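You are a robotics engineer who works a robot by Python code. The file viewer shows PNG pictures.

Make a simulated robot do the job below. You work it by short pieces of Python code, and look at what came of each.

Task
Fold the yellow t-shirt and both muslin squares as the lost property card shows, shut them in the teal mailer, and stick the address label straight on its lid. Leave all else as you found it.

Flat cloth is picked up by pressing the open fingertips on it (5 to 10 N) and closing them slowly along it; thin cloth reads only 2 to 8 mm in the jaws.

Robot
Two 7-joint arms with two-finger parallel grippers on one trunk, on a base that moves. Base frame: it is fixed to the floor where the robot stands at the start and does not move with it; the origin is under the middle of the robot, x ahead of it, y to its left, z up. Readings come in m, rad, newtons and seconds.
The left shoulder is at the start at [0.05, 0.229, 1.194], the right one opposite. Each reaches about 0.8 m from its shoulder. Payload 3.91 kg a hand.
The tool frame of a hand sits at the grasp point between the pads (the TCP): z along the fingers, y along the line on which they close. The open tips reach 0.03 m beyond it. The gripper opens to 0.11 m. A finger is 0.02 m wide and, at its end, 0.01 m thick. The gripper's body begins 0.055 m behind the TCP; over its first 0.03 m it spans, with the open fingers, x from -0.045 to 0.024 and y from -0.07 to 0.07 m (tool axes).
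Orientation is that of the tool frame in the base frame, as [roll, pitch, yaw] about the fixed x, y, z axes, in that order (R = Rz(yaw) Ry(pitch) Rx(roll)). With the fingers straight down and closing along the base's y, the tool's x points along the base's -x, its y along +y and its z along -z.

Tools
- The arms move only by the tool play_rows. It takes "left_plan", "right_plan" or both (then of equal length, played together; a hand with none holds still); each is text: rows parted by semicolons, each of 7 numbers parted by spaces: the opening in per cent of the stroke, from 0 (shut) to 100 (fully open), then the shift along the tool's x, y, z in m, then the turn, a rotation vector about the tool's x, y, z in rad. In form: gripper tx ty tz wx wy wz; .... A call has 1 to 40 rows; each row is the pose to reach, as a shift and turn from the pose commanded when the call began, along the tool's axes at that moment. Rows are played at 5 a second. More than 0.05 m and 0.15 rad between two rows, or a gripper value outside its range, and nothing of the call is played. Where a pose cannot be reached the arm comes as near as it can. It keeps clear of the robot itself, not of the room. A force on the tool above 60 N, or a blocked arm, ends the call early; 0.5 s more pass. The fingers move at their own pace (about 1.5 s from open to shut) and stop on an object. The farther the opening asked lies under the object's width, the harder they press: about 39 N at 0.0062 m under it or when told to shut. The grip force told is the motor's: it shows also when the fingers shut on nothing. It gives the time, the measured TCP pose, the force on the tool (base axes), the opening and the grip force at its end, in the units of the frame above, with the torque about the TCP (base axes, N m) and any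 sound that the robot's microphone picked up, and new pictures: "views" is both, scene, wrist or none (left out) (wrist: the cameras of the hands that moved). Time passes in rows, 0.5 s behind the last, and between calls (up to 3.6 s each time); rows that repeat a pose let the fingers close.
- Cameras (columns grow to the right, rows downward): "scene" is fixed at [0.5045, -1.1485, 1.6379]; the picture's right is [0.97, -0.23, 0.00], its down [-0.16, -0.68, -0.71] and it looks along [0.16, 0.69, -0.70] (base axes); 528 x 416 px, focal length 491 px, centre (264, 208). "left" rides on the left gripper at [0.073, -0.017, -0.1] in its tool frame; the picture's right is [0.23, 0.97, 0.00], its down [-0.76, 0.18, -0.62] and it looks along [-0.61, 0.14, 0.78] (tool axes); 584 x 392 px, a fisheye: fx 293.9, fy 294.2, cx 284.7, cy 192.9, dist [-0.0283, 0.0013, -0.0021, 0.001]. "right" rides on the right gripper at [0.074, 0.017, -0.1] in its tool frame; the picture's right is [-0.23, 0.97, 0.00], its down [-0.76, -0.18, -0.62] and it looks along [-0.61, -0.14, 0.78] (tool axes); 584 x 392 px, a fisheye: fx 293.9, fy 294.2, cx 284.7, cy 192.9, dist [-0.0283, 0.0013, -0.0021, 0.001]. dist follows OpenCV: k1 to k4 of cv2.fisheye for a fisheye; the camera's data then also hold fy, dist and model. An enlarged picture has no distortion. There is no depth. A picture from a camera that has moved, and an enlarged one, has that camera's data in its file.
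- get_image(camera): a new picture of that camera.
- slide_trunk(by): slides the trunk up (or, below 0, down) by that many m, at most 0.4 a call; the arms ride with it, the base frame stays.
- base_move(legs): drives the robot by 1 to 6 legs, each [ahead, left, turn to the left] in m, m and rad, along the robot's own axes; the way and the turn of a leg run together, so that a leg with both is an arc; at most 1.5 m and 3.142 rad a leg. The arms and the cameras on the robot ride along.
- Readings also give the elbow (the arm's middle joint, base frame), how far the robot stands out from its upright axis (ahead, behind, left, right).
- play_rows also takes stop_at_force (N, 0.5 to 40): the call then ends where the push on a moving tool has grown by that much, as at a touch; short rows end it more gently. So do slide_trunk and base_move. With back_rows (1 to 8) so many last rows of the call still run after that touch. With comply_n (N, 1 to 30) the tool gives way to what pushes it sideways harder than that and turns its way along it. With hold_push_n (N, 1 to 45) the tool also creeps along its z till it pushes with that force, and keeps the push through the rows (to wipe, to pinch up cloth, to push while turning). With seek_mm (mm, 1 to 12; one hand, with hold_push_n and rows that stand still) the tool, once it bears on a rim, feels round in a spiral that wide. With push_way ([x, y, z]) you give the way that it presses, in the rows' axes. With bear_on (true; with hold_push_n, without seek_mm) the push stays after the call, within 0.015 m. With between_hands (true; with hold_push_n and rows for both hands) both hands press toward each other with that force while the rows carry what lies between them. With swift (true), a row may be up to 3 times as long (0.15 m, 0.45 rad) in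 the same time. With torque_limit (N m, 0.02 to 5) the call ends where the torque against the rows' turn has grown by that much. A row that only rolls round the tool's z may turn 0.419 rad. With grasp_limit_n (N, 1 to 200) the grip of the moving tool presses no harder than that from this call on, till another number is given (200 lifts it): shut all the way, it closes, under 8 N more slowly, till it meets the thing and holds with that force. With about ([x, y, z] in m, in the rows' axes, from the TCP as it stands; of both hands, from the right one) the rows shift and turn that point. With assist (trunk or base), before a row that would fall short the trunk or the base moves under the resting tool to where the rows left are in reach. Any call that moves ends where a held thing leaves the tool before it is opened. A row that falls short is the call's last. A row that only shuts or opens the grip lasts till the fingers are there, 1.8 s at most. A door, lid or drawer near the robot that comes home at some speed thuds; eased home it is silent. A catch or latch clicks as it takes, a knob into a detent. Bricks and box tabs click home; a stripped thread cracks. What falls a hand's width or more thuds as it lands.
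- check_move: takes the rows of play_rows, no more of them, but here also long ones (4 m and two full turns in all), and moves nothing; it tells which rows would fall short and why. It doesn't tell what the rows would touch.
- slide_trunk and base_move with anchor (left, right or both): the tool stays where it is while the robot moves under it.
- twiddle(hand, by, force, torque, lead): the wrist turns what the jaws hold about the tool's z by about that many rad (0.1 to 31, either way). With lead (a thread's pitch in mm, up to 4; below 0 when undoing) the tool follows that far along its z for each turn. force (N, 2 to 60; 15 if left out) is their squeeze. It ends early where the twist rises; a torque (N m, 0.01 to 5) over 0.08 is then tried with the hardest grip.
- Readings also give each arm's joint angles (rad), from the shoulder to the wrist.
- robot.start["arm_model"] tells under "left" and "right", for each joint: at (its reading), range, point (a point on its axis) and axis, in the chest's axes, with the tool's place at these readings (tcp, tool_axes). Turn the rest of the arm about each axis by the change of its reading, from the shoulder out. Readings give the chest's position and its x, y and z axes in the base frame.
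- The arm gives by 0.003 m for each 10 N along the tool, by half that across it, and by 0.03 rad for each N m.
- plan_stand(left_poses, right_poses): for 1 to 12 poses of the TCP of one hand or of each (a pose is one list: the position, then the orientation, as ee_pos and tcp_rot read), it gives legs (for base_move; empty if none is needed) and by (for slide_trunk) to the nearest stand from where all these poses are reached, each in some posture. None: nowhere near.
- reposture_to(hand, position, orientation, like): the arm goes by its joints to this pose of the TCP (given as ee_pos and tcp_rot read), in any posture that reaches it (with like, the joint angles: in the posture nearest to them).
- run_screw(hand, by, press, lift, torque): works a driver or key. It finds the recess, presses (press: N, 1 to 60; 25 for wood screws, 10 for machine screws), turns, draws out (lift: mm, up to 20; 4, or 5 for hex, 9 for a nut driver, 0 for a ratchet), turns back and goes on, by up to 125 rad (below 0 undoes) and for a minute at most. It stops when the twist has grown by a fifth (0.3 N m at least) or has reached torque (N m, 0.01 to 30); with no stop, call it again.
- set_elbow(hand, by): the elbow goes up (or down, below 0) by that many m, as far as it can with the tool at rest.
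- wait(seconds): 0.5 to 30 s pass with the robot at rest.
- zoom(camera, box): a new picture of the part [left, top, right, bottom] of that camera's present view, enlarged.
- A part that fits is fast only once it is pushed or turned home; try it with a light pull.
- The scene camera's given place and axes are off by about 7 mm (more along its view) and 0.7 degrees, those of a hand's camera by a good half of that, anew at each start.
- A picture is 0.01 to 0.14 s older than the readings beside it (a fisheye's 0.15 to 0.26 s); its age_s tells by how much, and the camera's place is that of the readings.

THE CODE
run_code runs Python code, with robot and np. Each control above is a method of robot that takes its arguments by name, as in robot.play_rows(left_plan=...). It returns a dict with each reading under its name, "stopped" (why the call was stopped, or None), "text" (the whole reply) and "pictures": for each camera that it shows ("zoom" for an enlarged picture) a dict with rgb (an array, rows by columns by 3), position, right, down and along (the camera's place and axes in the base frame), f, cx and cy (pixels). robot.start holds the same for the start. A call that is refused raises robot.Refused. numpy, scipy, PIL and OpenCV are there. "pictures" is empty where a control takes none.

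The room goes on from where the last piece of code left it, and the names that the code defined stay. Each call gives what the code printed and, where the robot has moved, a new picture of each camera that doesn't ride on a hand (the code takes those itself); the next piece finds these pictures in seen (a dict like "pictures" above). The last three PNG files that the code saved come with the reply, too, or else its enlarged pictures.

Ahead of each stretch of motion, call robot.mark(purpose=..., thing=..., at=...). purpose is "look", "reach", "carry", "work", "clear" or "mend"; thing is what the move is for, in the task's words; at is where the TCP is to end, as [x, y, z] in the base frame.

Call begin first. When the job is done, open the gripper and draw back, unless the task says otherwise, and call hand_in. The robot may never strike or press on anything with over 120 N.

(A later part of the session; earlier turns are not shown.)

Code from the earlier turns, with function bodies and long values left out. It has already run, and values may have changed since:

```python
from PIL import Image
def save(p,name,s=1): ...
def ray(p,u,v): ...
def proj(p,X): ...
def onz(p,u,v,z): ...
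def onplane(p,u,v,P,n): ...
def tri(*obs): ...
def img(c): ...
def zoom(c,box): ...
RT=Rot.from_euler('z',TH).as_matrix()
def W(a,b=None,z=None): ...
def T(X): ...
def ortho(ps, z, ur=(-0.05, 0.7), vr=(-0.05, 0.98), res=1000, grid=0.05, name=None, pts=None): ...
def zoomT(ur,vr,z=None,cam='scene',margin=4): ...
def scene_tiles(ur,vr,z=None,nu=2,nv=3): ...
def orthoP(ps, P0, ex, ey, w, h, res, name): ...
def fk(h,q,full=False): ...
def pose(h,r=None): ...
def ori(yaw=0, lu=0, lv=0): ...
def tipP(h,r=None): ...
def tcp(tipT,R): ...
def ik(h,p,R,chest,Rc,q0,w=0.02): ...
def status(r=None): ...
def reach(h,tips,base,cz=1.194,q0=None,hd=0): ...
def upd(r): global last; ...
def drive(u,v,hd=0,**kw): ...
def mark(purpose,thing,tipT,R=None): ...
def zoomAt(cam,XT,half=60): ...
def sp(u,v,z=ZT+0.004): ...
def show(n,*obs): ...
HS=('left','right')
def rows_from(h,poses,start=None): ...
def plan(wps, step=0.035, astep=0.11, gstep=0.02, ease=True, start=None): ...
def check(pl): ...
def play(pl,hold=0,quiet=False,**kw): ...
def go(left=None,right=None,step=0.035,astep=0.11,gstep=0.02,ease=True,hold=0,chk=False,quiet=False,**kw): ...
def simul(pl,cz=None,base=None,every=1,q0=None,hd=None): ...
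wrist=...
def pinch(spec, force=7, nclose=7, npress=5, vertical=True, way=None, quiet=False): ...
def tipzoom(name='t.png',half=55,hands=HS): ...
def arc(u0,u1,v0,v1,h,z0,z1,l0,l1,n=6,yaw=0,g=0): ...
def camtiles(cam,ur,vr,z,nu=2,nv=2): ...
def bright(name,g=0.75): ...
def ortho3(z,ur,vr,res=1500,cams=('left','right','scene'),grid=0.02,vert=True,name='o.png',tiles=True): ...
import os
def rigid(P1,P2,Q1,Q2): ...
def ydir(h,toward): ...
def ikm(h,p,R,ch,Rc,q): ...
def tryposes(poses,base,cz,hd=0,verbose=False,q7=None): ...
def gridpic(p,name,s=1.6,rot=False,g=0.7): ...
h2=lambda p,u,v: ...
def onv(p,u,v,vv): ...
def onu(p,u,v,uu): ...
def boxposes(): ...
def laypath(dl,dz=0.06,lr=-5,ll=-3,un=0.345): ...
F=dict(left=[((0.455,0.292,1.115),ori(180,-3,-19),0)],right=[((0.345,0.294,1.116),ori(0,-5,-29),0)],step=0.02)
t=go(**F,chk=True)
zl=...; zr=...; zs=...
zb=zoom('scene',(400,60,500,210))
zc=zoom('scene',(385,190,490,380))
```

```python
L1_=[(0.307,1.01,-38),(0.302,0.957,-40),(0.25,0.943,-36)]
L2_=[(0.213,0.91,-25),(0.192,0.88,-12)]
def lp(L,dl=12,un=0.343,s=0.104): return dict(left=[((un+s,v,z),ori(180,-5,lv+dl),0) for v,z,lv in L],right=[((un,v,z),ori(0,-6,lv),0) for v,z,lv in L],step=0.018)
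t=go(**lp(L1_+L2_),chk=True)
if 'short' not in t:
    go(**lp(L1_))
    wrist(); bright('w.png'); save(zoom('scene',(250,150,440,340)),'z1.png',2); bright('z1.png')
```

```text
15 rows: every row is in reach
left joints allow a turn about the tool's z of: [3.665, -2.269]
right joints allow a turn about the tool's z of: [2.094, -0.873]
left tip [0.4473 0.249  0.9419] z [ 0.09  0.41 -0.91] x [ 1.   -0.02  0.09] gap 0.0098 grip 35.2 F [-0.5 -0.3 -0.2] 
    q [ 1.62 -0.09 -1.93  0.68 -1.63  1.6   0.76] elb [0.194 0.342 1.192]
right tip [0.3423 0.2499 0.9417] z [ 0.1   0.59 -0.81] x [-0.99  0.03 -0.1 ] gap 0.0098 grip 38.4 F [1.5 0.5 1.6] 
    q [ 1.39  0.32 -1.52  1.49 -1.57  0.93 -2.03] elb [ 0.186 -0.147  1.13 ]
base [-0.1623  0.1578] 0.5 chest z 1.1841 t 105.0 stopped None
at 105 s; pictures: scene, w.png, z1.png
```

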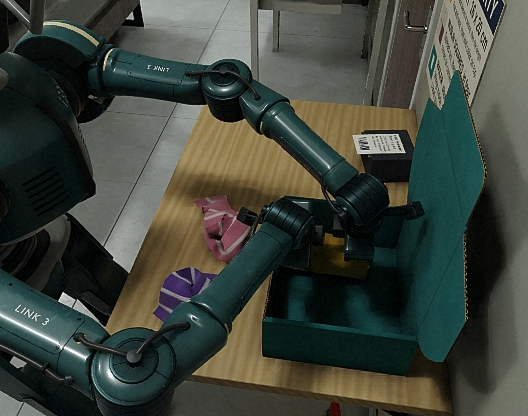

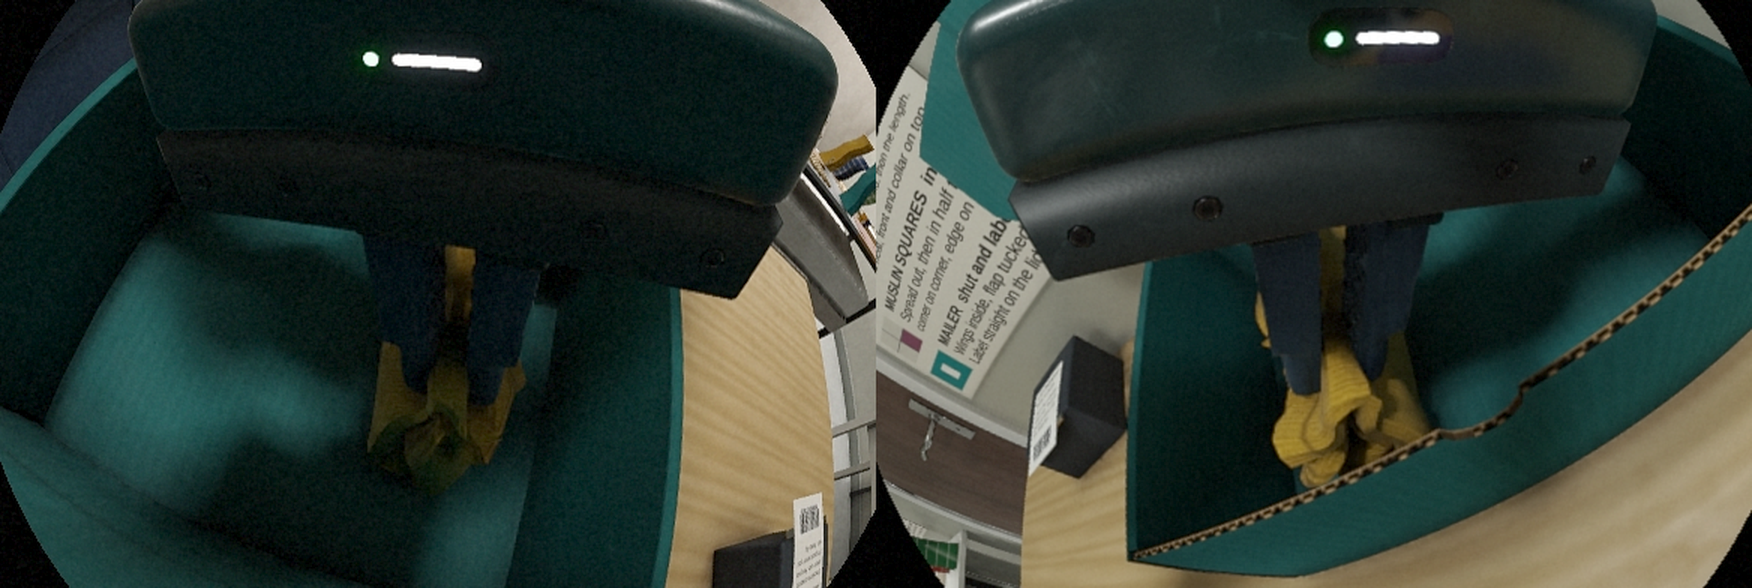

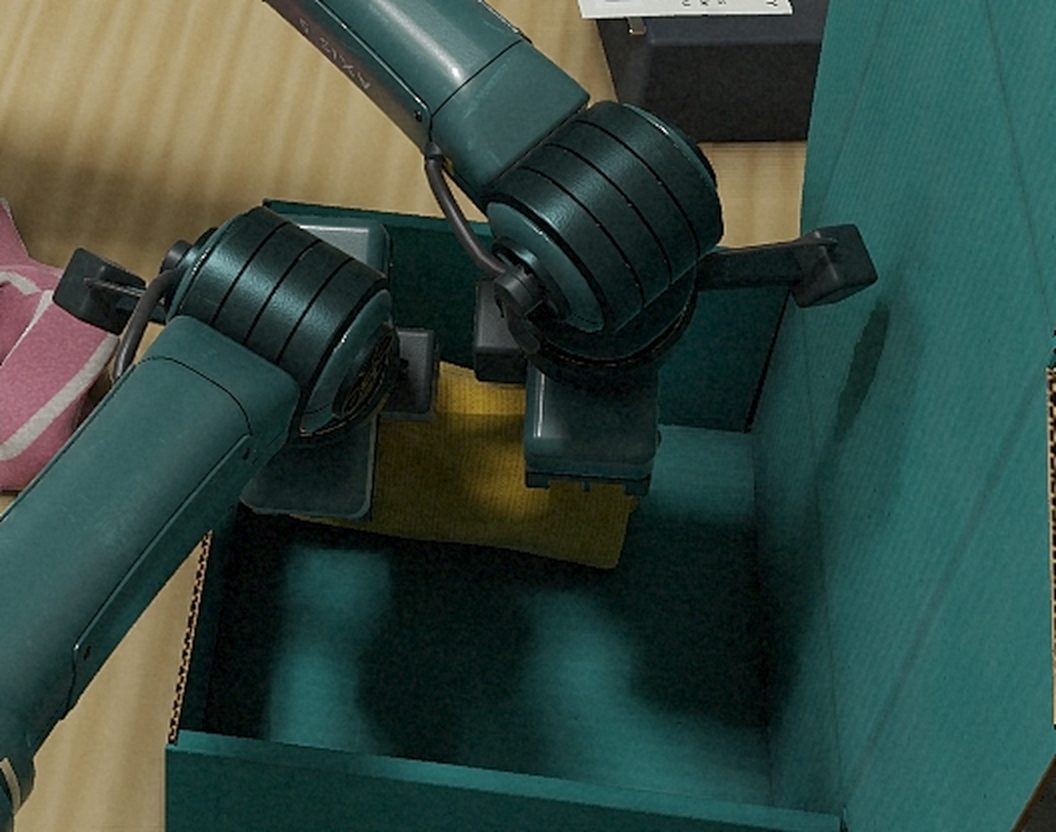

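```python
zs=zoom('scene',(250,150,440,340))
print(T(onz(zs,618/2,568/2,0.84)),onu(zs,618/2,568/2,0.472))
zl=zoomAt('left',(0.46,0.26,0.87),70); zr=zoomAt('right',(0.33,0.26,0.87),70)
gridpic(zl,'b.png',1.5,g=0.5); gridpic(zr,'c.png',1.5,g=0.5)
for p,u in ((zl,0.47),(zr,0.32)):
    print([ (v,(proj(p,W(u,v,0.84))*1.5).round()) for v in (0.23,0.25,0.27,0.29,0.31)])
```

```text
[0.4798 0.2411 0.84  ] [0.472  0.1991 0.8935]
[(0.23, array([691., 466.])), (0.25, array([562., 420.])), (0.27, array([437., 377.])), (0.29, array([316., 335.])), (0.31, array([200., 294.]))]
[(0.23, array([185., 484.])), (0.25, array([314., 427.])), (0.27, array([435., 373.])), (0.29, array([548., 323.])), (0.31, array([655., 276.]))]
at 105 s; pictures: b.png, c.png
```

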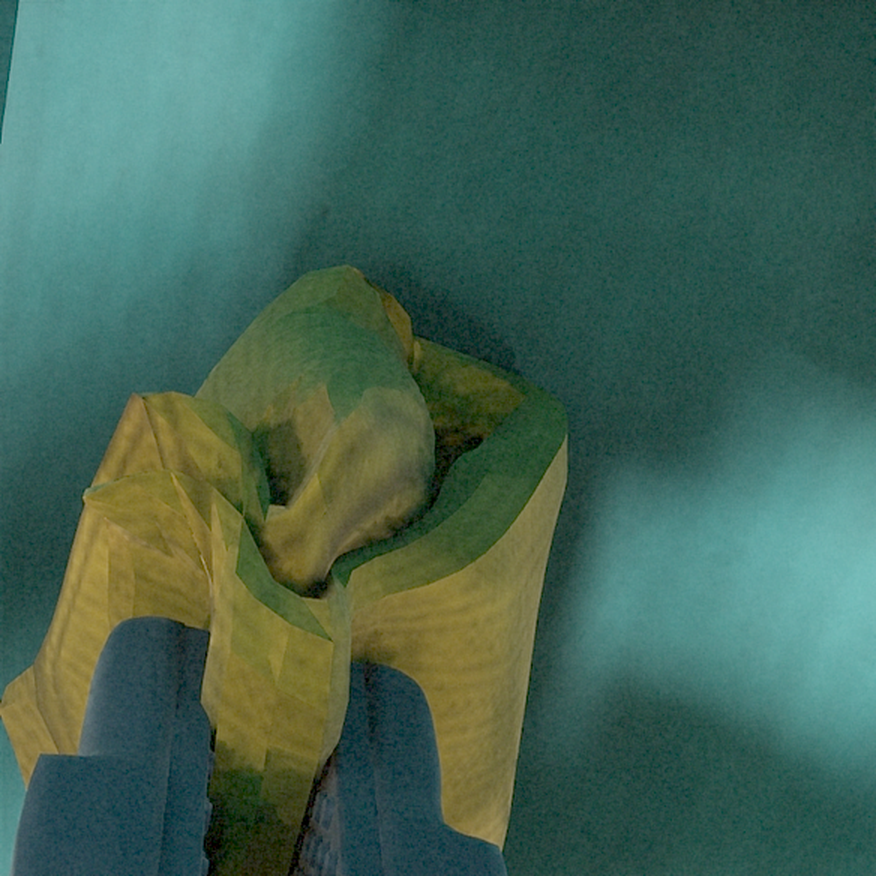

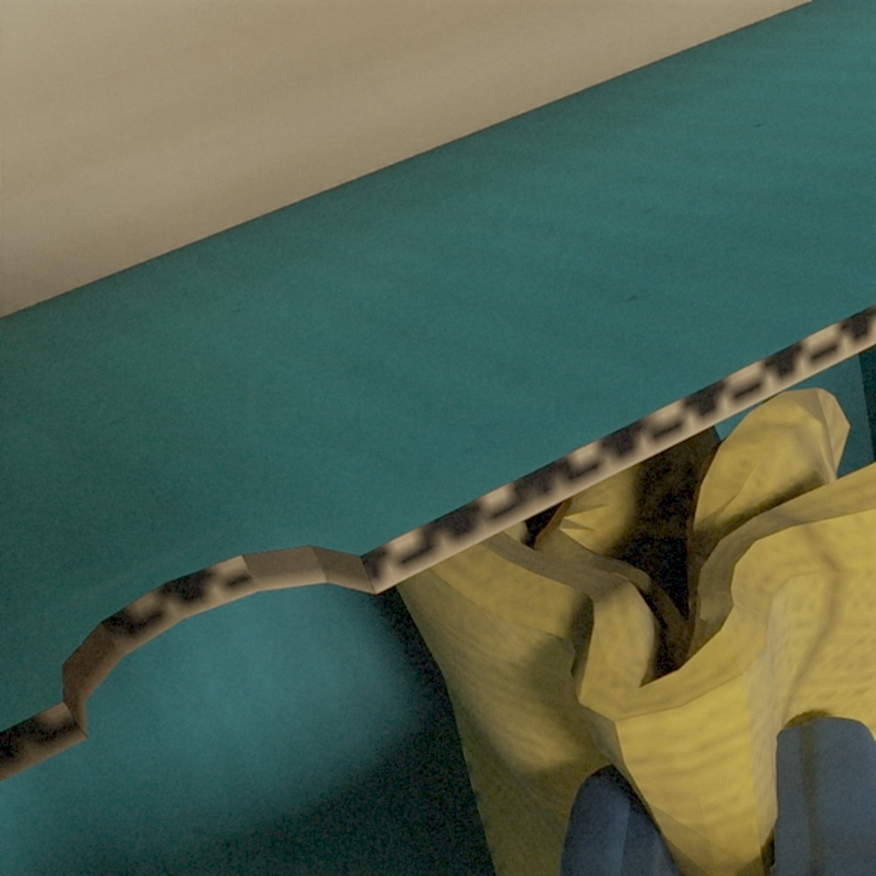

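```python
L2_=[(0.208,0.922,-28),(0.192,0.895,-19),(0.187,0.878,-12)]
t=go(**lp(L2_),chk=True)
if 'short' not in t:
    go(**lp(L2_))
    wrist(); bright('w.png',0.55); save(zoom('scene',(250,150,440,340)),'z1.png',2); bright('z1.png')
```

```text
7 rows: every row is in reach
left joints allow a turn about the tool's z of: [3.665, -2.269]
right joints allow a turn about the tool's z of: [2.094, -1.047]
left tip [0.4466 0.1872 0.8785] z [ 0.09 -0.   -1.  ] x [ 1.   -0.01  0.09] gap 0.0095 grip 33.6 F [ 0.4 -0.1  0.4] 
    q [ 1.49  0.   -1.77  0.74 -1.54  1.31  0.74] elb [0.196 0.371 1.155]
right tip [0.343  0.1876 0.8782] z [ 0.1   0.21 -0.97] x [-0.99  0.01 -0.1 ] gap 0.0098 grip 37.9 F [ 0.6 -0.3  1.9] 
    q [ 1.45  0.25 -1.69  1.42 -1.69  1.16 -1.94] elb [ 0.193 -0.126  1.144]
base [-0.1623  0.1578] 0.5 chest z 1.1841 t 107.6 stopped None
at 110 s; pictures: scene, w.png, z1.png
```

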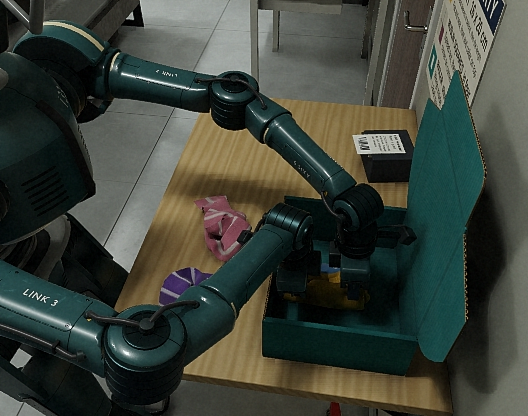

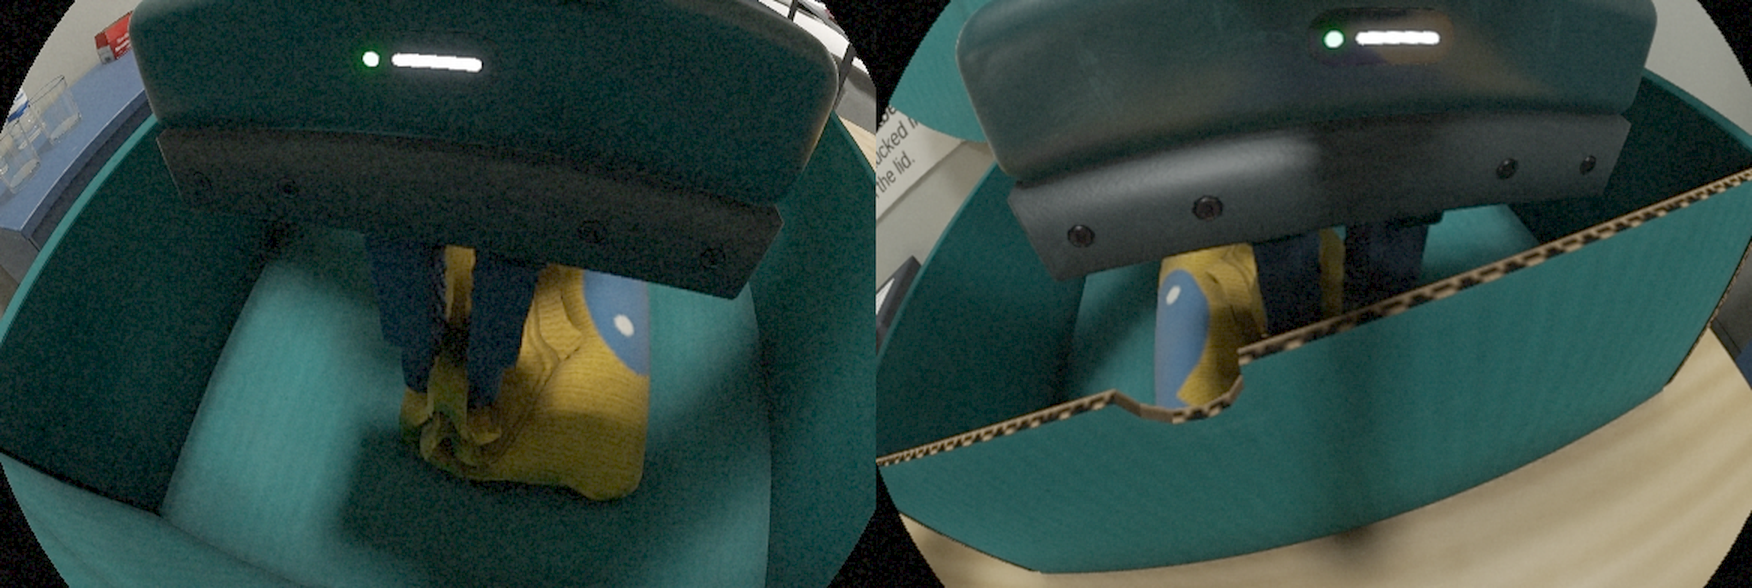

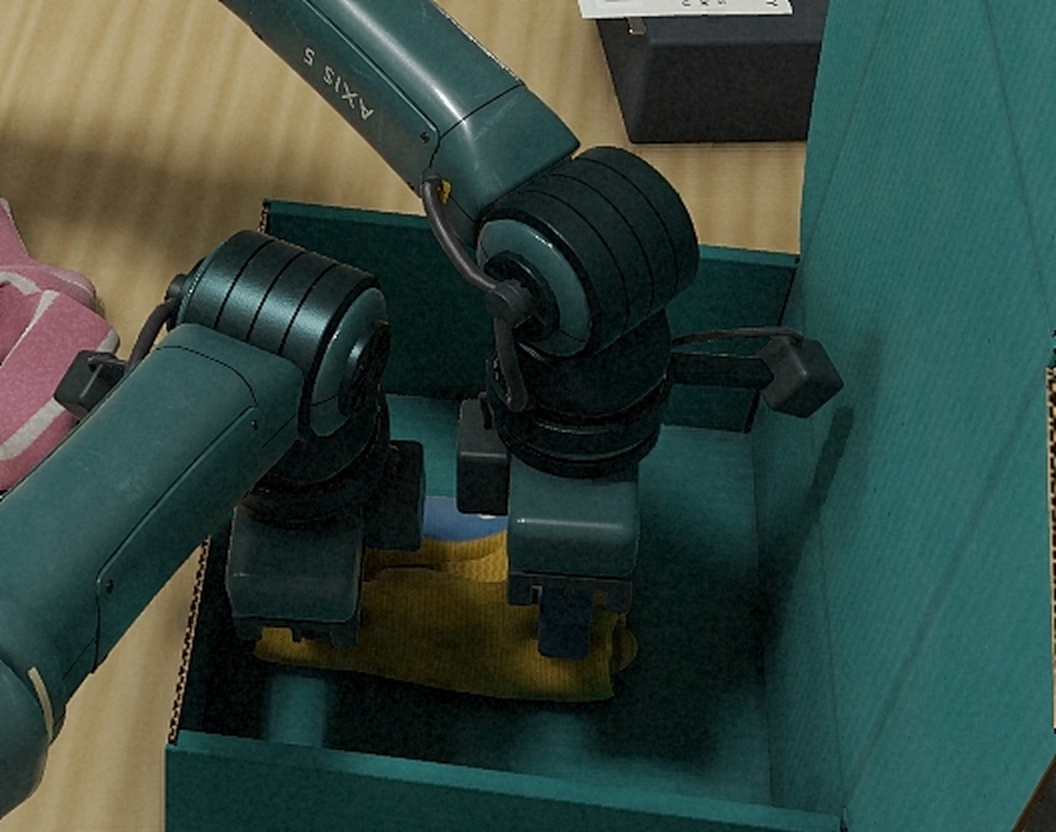

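```python
F=dict(left=[((0.447,0.23,0.878),ori(180,-5,0),0)],right=[((0.343,0.23,0.878),ori(0,-6,-12),0)],step=0.012)
t=go(**F,chk=True)
if 'short' not in t:
    go(**F,quiet=True)
    F=dict(left=[((0.447,0.217,0.879),ori(180,-5,0),0.036),((0.447,0.215,0.915),ori(180,-5,2),0.04),((0.446,0.25,0.935),ori(180,-5,6),0.02)],right=[((0.343,0.217,0.877),ori(0,-6,-11),0.036),((0.343,0.212,0.915),ori(0,-6,-8),0.04),((0.344,0.25,0.935),ori(0,-6,-3),0.02)],step=0.015,gstep=0.009)
    t=go(**F,chk=True)
    if 'short' not in t:
        mark('clear','yellow t-shirt',(0.446,0.25,0.935),ori(180,-5,6))
        go(**F)
    wrist(); bright('w.png',0.55); save(zoom('scene',(260,180,420,340)),'z1.png',2); bright('z1.png',0.6)
```

```text
5 rows: every row is in reach
11 rows: every row is in reach
left joints allow a turn about the tool's z of: [3.665, -2.269]
right joints allow a turn about the tool's z of: [2.094, -1.047]
left tip [0.4463 0.2505 0.9352] z [ 0.08 -0.1  -0.99] x [1.   0.   0.08] gap 0.0199 grip 0.0 F [ 0.4 -0.4  0. ] 
    q [ 1.57  0.27 -1.7   1.   -1.48  1.34  0.72] elb [0.19  0.454 1.183]
right tip [0.344  0.2497 0.9347] z [ 0.11  0.05 -0.99] x [-0.99  0.01 -0.11] gap 0.0199 grip 0.2 F [ 0.   0.  -0.1] 
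    q [ 1.57 -0.04 -1.68  1.18 -1.62  1.39 -1.9 ] elb [ 0.2   -0.036  1.182]
base [-0.1622  0.1577] 0.4 chest z 1.1841 t 118.1 stopped None
at 118 s; pictures: scene, w.png, z1.png
```

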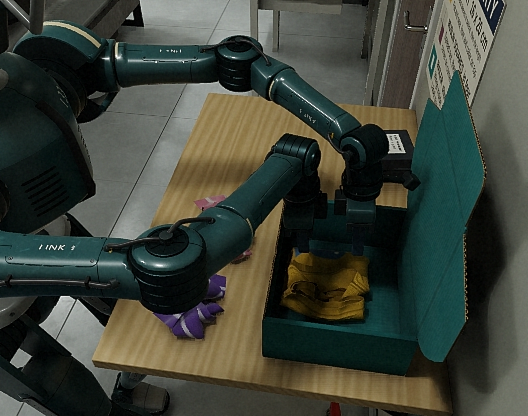

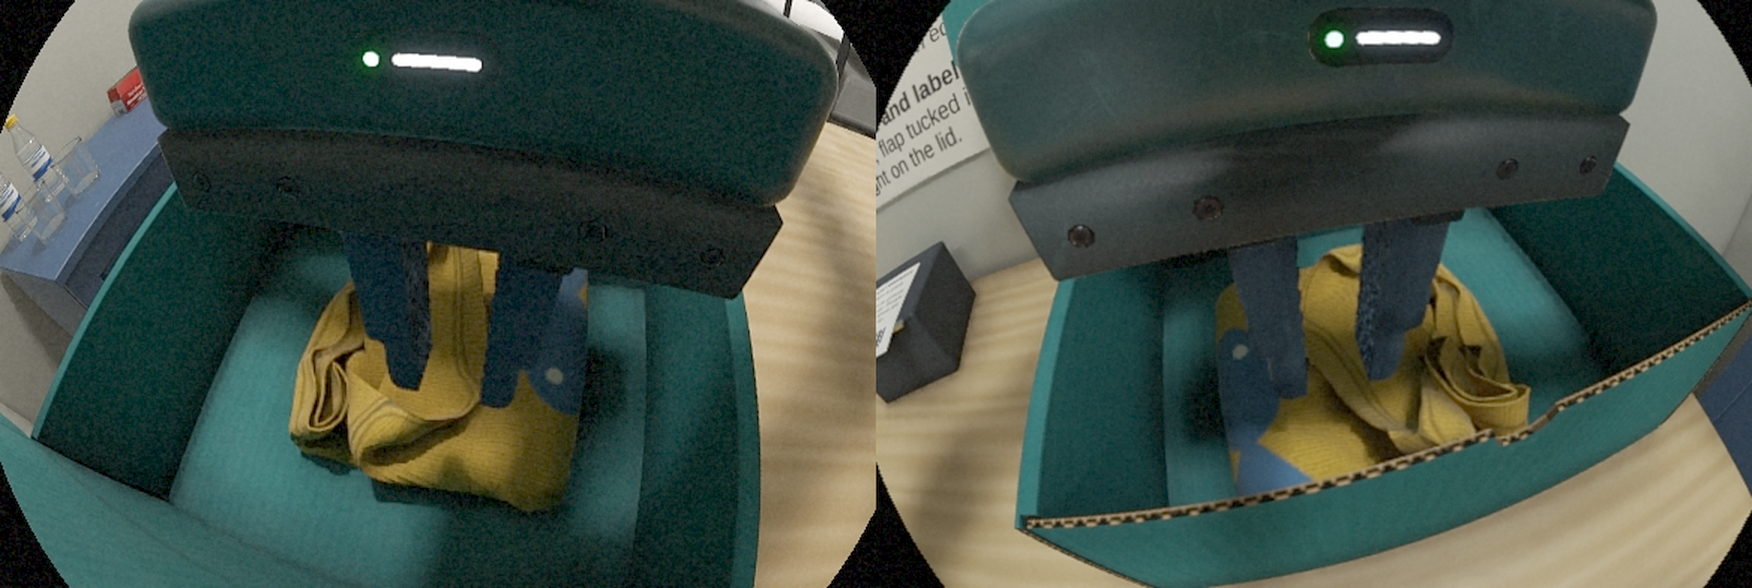

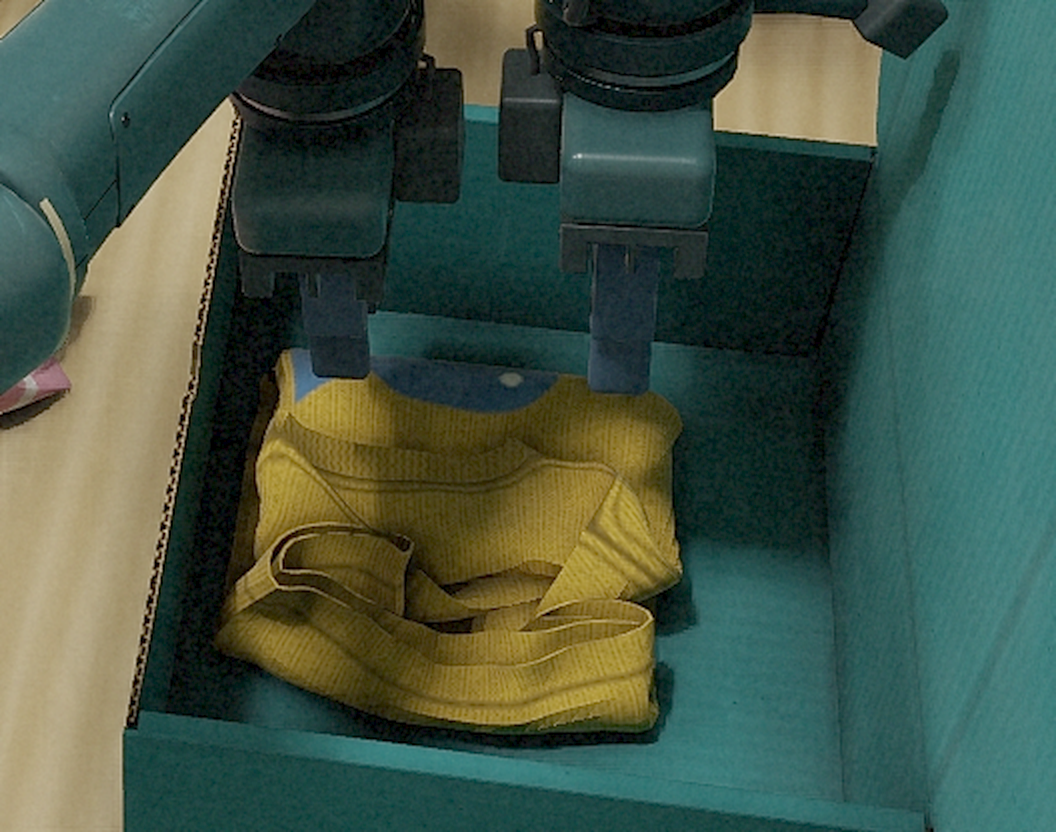

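```python
zs=zoom('scene',(270,240,380,330)); zl=zoomAt('left',(0.42,0.21,0.86),105); zr=zoomAt('right',(0.38,0.21,0.86),105)
gridpic(zs,'a.png',2,g=0.55); gridpic(zl,'b.png',2,g=0.5); gridpic(zr,'c.png',2,g=0.5)
```

```text
at 118 s; pictures: a.png, b.png, c.png
```

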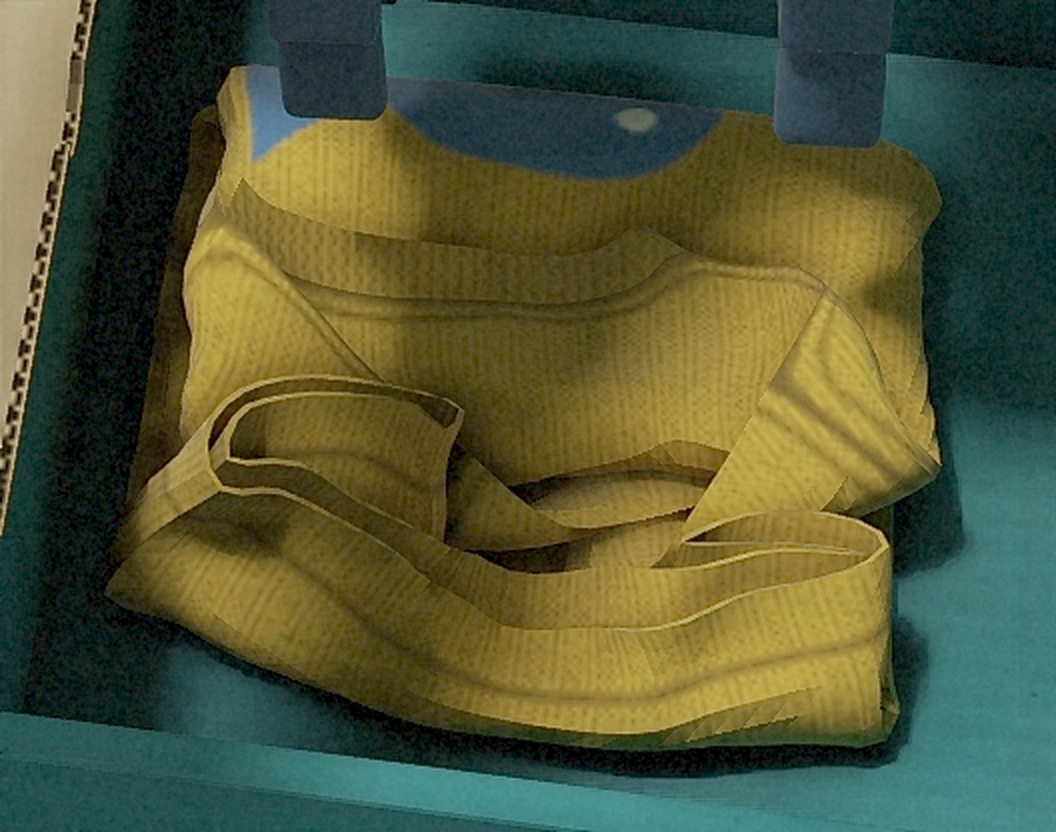

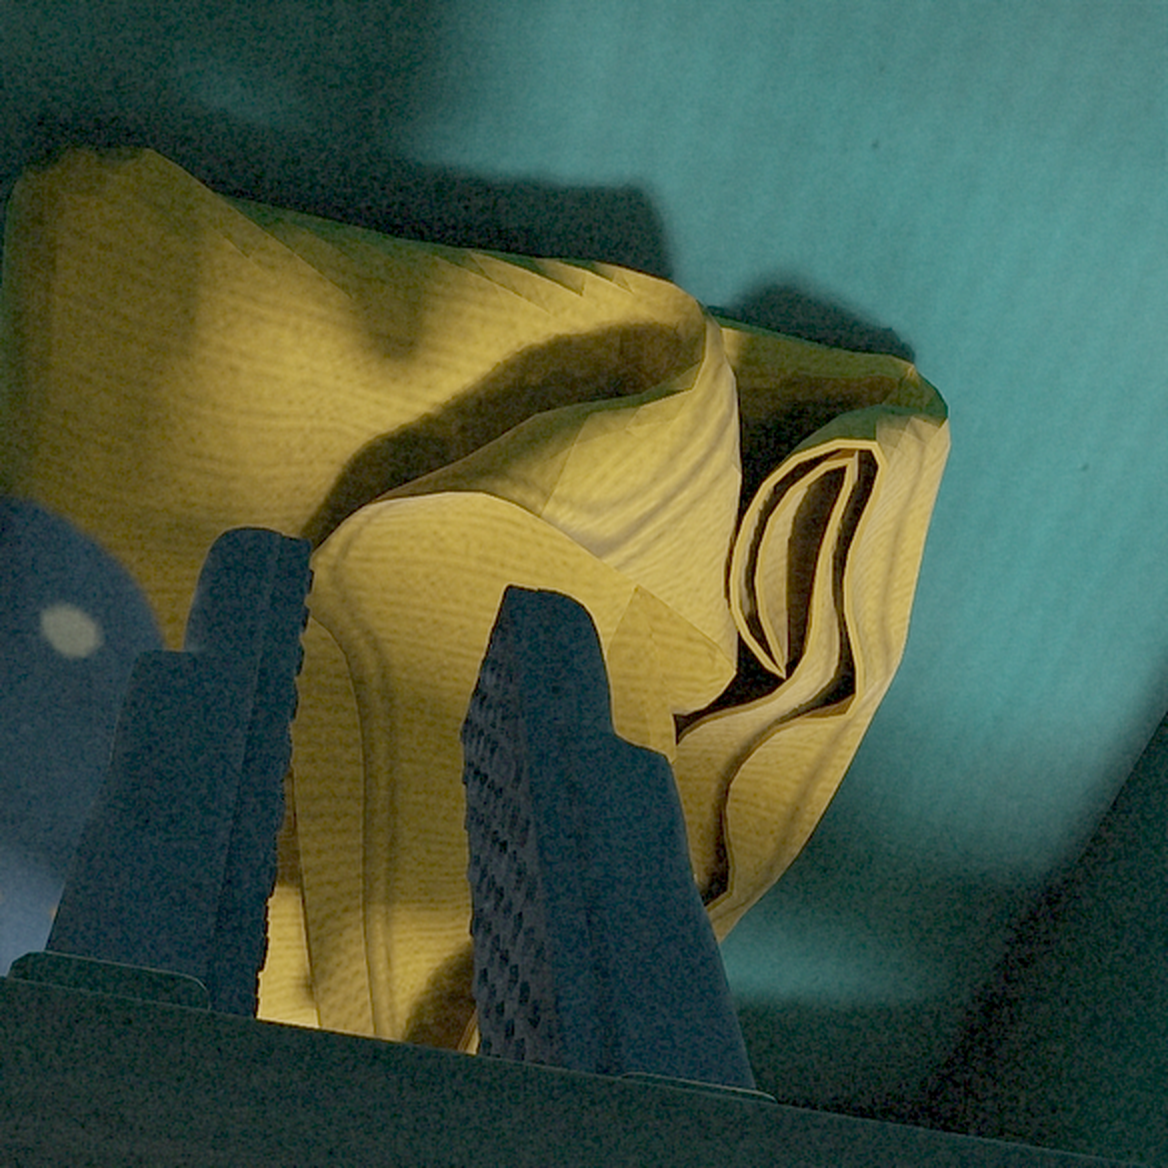

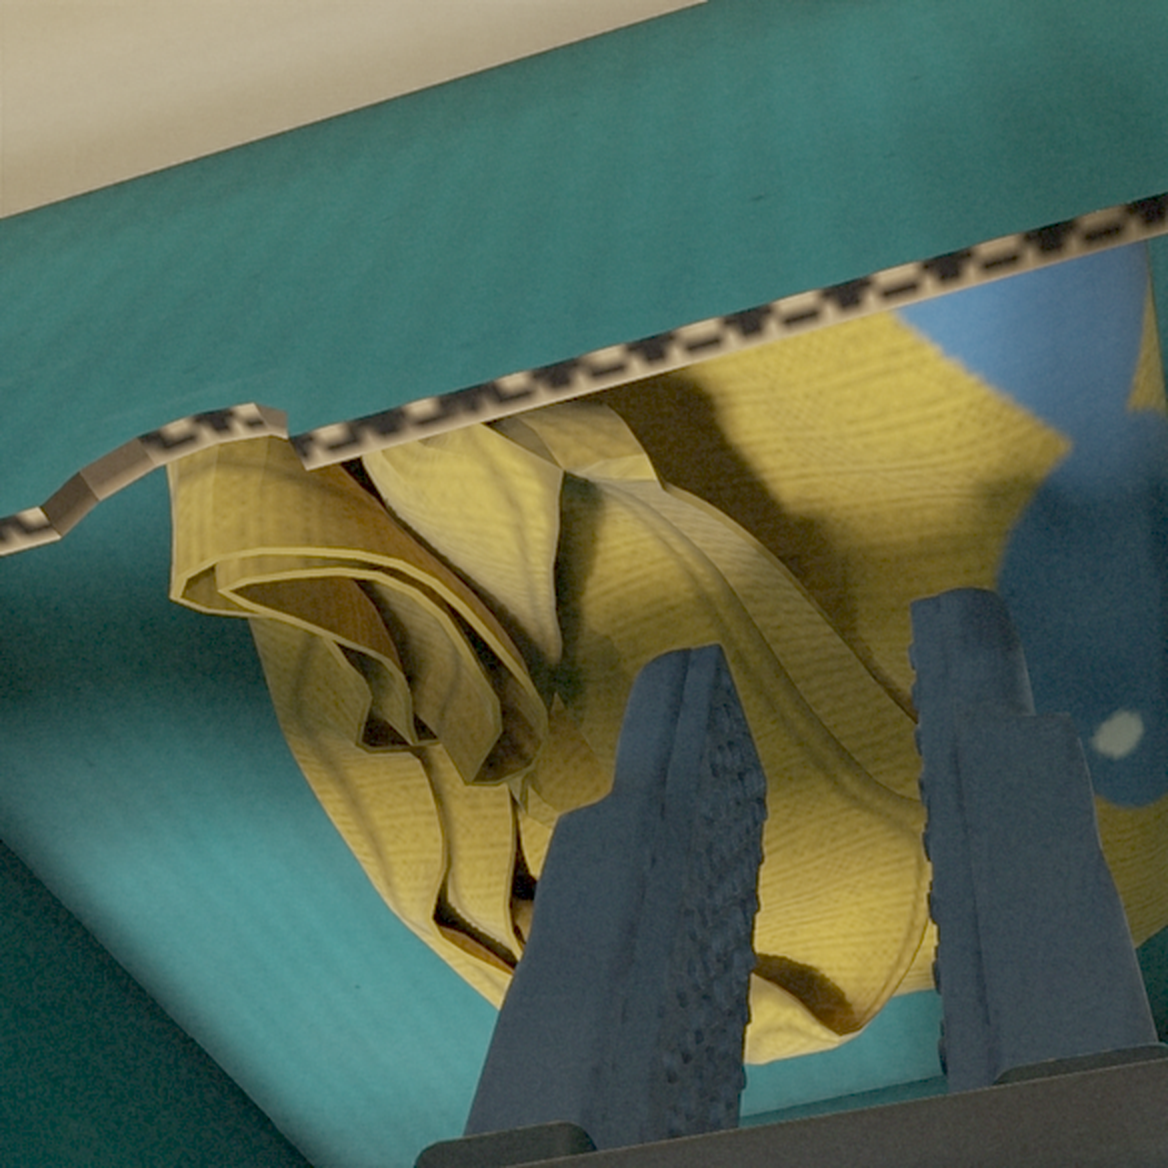

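```python
show('hem far corner',h2(zs,886,535),h2(zl,880,443))
show('hem far flap tip',h2(zs,683,541),h2(zl,784,676))
show('hem near corner',h2(zs,213,480),h2(zr,176,598))
show('hem near flap tip',h2(zs,460,410),h2(zr,470,782))
show('far shoulder corner',h2(zs,828,290),h2(zl,490,495))
show('far bend',h2(zs,938,465),h2(zl,706,320))
show('collar near pt',h2(zs,242,182),h2(zr,660,485))
show('eye',h2(zs,636,120),h2(zl,70,630),h2(zr,1120,735))
show('hem bend far',h2(zs,898,712),h2(zl,915,368))
show('fold far',h2(zs,940,200),h2(zl,148,150))
ortho([zs],0.858,ur=(0.29,0.51),vr=(0.1,0.33),res=3000,grid=0.02,name='o1.png'); ortho([zl],0.858,ur=(0.29,0.51),vr=(0.1,0.33),res=3000,grid=0.02,name='o2.png'); ortho([zr],0.858,ur=(0.29,0.51),vr=(0.1,0.33),res=3000,grid=0.02,name='o3.png')
Image.fromarray(np.hstack([np.array(Image.open('o%d.png'%i)) for i in (1,2,3)])).save('o.png'); bright('o.png',0.55)
for i in (1,2,3): os.remove('o%d.png'%i)
```

```text
hem far corner [0.4693 0.1728 0.8732] [0.0023, 0.0023]
hem far flap tip [0.4287 0.1697 0.8684] [0.003, 0.003]
hem near corner [0.3354 0.1565 0.8862] [0.0005, 0.0005]
hem near flap tip [0.3817 0.1808 0.8839] [0.0028, 0.0028]
far shoulder corner [0.4547 0.2301 0.88  ] [0.0043, 0.0043]
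far bend [0.4803 0.2007 0.8618] [0.0038, 0.0038]
collar near pt [0.334  0.2284 0.893 ] [0.0004, 0.0004]
eye [0.4156 0.2866 0.8641] [0.004, 0.0037, 0.0009]
hem bend far [0.4758 0.1537 0.8397] [0.0029, 0.0029]
fold far [0.4836 0.2835 0.849 ] [0.0036, 0.0036]
at 118 s; pictures: none, as the robot has not moved
```

```python
RL=ori(180,-4,6); RR=ori(0,-10,0)
F=dict(left=[((0.445,0.212,0.92),RL,0.004),((0.444,0.206,0.878),RL,0.004)],right=[((0.349,0.21,0.92),RR,0.004),((0.35,0.204,0.878),RR,0.004)],step=0.016,gstep=0.008)
def spread(gmax,toward,n=8,npress=5,hands=HS,g0=0.004):
    pl={}
    for h in hands:
        p,R=pose(h); y=RT@ydir(h,toward); rows=[(p,R,g0)]*npress
        for g in np.linspace(0.014,gmax,n): rows.append((p+y*(g-g0)/2,R,g))
        pl[h]=rows+[rows[-1]]
    return pl
t=go(**F,chk=True)
if 'short' not in t:
    mark('mend','yellow t-shirt',(0.444,0.165,0.868),RL)
    go(**F)
    pl=spread(0.085,(0,-1,0))
    t=check(pl)
    if 'short' not in t:
        play(pl,hold_push_n=3.5)
    wrist(); bright('w.png',0.55); save(zoom('scene',(260,200,420,350)),'z1.png',2); bright('z1.png',0.6)
```

```text
7 rows: every row is in reach
left joints allow a turn about the tool's z of: [3.665, -2.269]
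right joints allow a turn about the tool's z of: [2.269, -1.047]
left tip [0.444  0.207  0.8772] z [ 0.07 -0.1  -0.99] x [1.   0.01 0.07] gap 0.0046 grip 0.1 F [ 0.4 -0.2  0. ] 
    q [ 1.47  0.13 -1.72  0.86 -1.5   1.26  0.72] elb [0.195 0.41  1.151]
right tip [0.3503 0.2046 0.8784] z [ 0.17 -0.   -0.99] x [-0.99 -0.01 -0.17] gap 0.0038 grip 0.2 F [-0.   0.1  0. ] 
    q [ 1.51  0.06 -1.78  1.28 -1.74  1.3  -1.87] elb [ 0.2   -0.066  1.16 ]
base [-0.1623  0.1578] 0.5 chest z 1.1841 t 120.8 stopped None
14 rows: every row is in reach
left joints allow a turn about the tool's z of: [2.618, -2.269]
right joints allow a turn about the tool's z of: [5.411, -1.047]
left tip [0.4437 0.1658 0.8785] z [ 0.08 -0.1  -0.99] x [1.   0.   0.07] gap 0.0854 grip 0.0 F [ 0.2 -0.  -0.2] 
    q [ 1.46  0.   -1.72  0.74 -1.51  1.27  0.73] elb [0.196 0.372 1.149]
right tip [0.3529 0.164  0.8643] z [ 0.17  0.   -0.99] x [-0.99 -0.01 -0.17] gap 0.0851 grip 0.6 F [-0.2  0.5  1. ] 
    q [ 1.49  0.18 -1.8   1.38 -1.77  1.26 -1.88] elb [ 0.199 -0.104  1.156]
base [-0.1623  0.1578] 0.5 chest z 1.1841 t 124.0 stopped None
at 124 s; pictures: scene, w.png, z1.png
```

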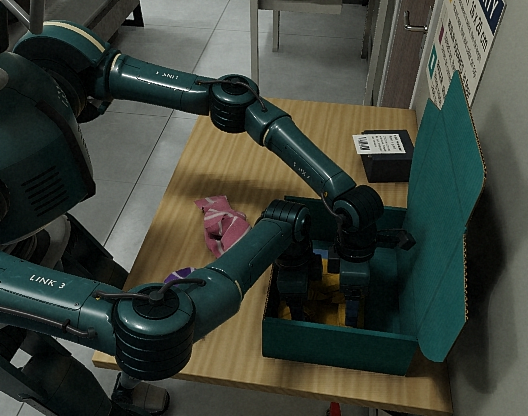

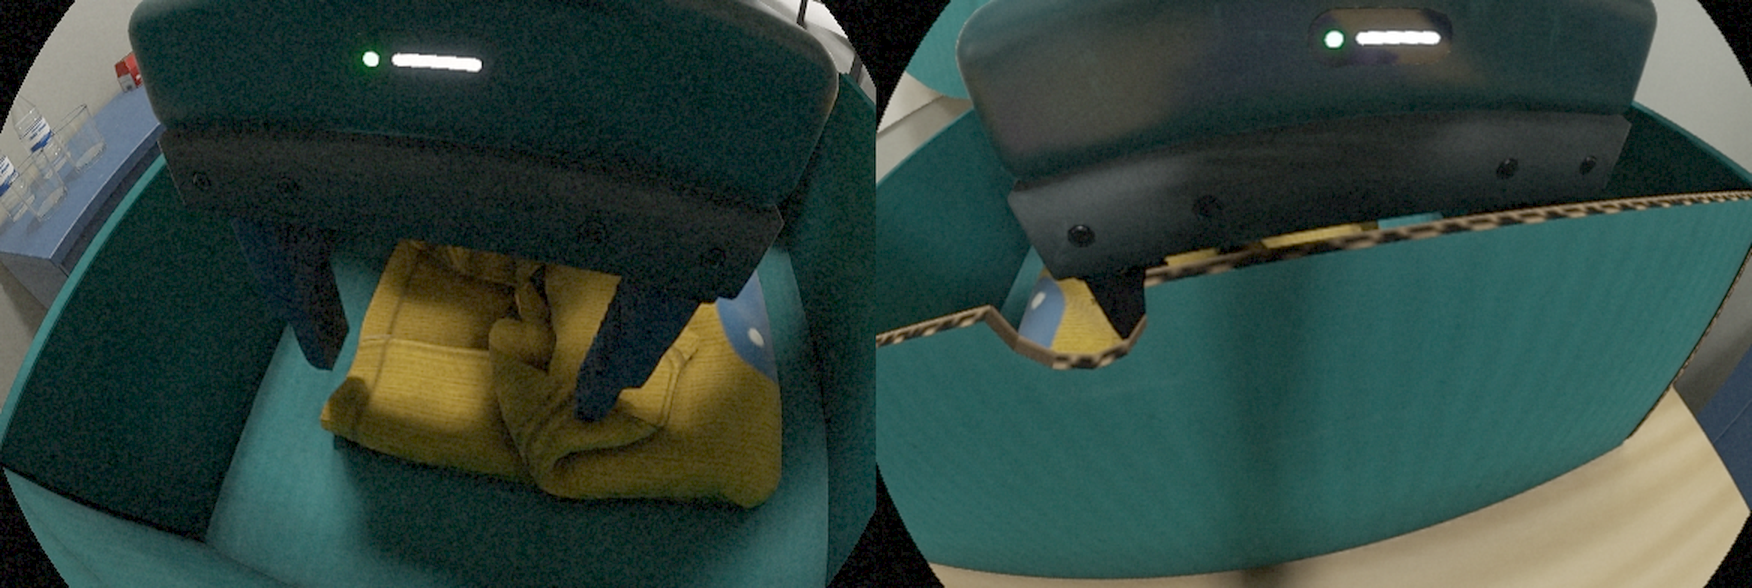

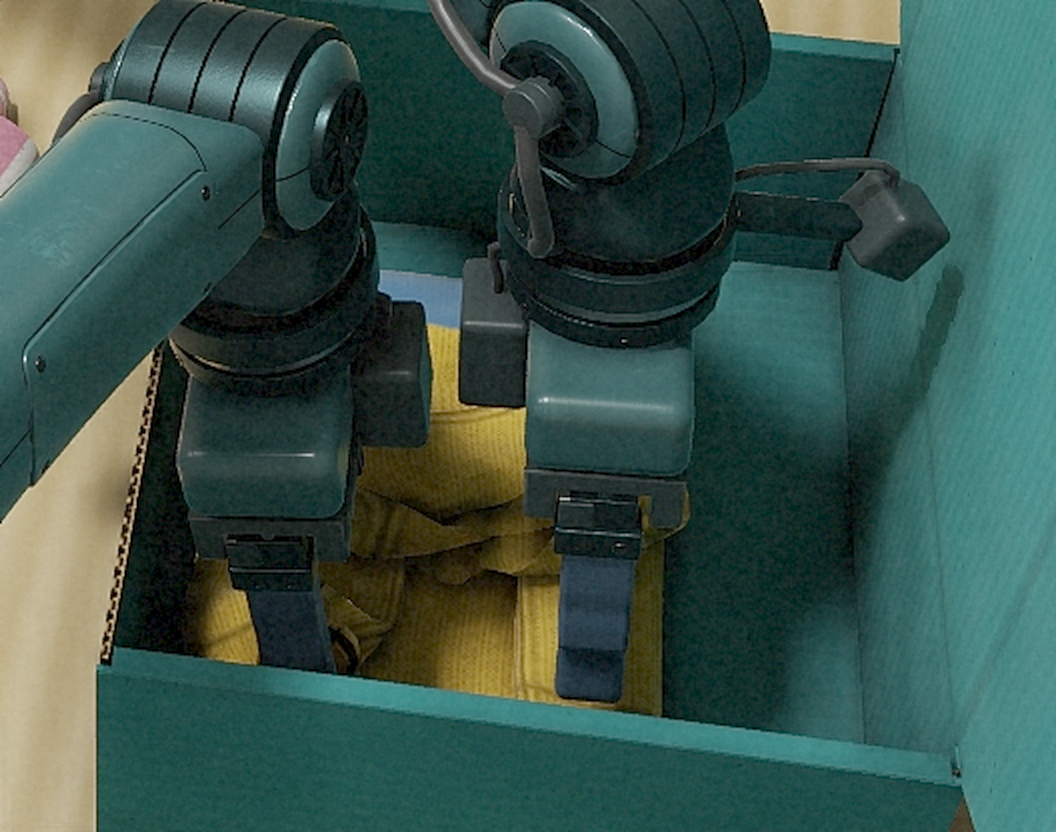

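```python
RL=ori(180,-4,4); RR=ori(0,-10,-3)
F=dict(left=[((0.444,0.17,0.91),ori(180,-4,6),0.075),((0.444,0.225,0.935),RL,0.03),((0.444,0.262,0.925),RL,0.004)],right=[((0.351,0.168,0.91),ori(0,-10,0),0.075),((0.35,0.223,0.935),RR,0.03),((0.35,0.26,0.925),RR,0.004)],step=0.022,gstep=0.014)
t=go(**F,chk=True)
if 'short' not in t:
    mark('mend','yellow t-shirt',(0.444,0.262,0.925),RL)
    go(**F)
    zs=zoom('scene',(270,240,380,340)); zl=zoomAt('left',(0.42,0.19,0.86),115); zr=zoomAt('right',(0.38,0.19,0.86),115)
    gridpic(zs,'a.png',2,g=0.55); gridpic(zl,'b.png',2,g=0.5); gridpic(zr,'c.png',2,g=0.5)
```

```text
9 rows: every row is in reach
left joints allow a turn about the tool's z of: [3.665, -2.269]
right joints allow a turn about the tool's z of: [2.269, -1.047]
left tip [0.4446 0.2624 0.9238] z [ 0.07 -0.07 -1.  ] x [1.   0.   0.07] gap 0.0035 grip 0.2 F [ 0.3 -0.3 -0.1] 
    q [ 1.56  0.28 -1.7   1.   -1.5   1.35  0.71] elb [0.19  0.457 1.178]
right tip [0.35   0.2607 0.9234] z [ 0.17  0.05 -0.98] x [-0.98  0.01 -0.17] gap 0.0046 grip 0.1 F [ 0.1 -0.4  0.2] 
    q [ 1.56 -0.07 -1.71  1.17 -1.68  1.34 -1.86] elb [ 0.198 -0.026  1.178]
base [-0.1623  0.1578] 0.4 chest z 1.1841 t 126.2 stopped None
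at 126 s; pictures: scene, a.png, b.png, c.png
```

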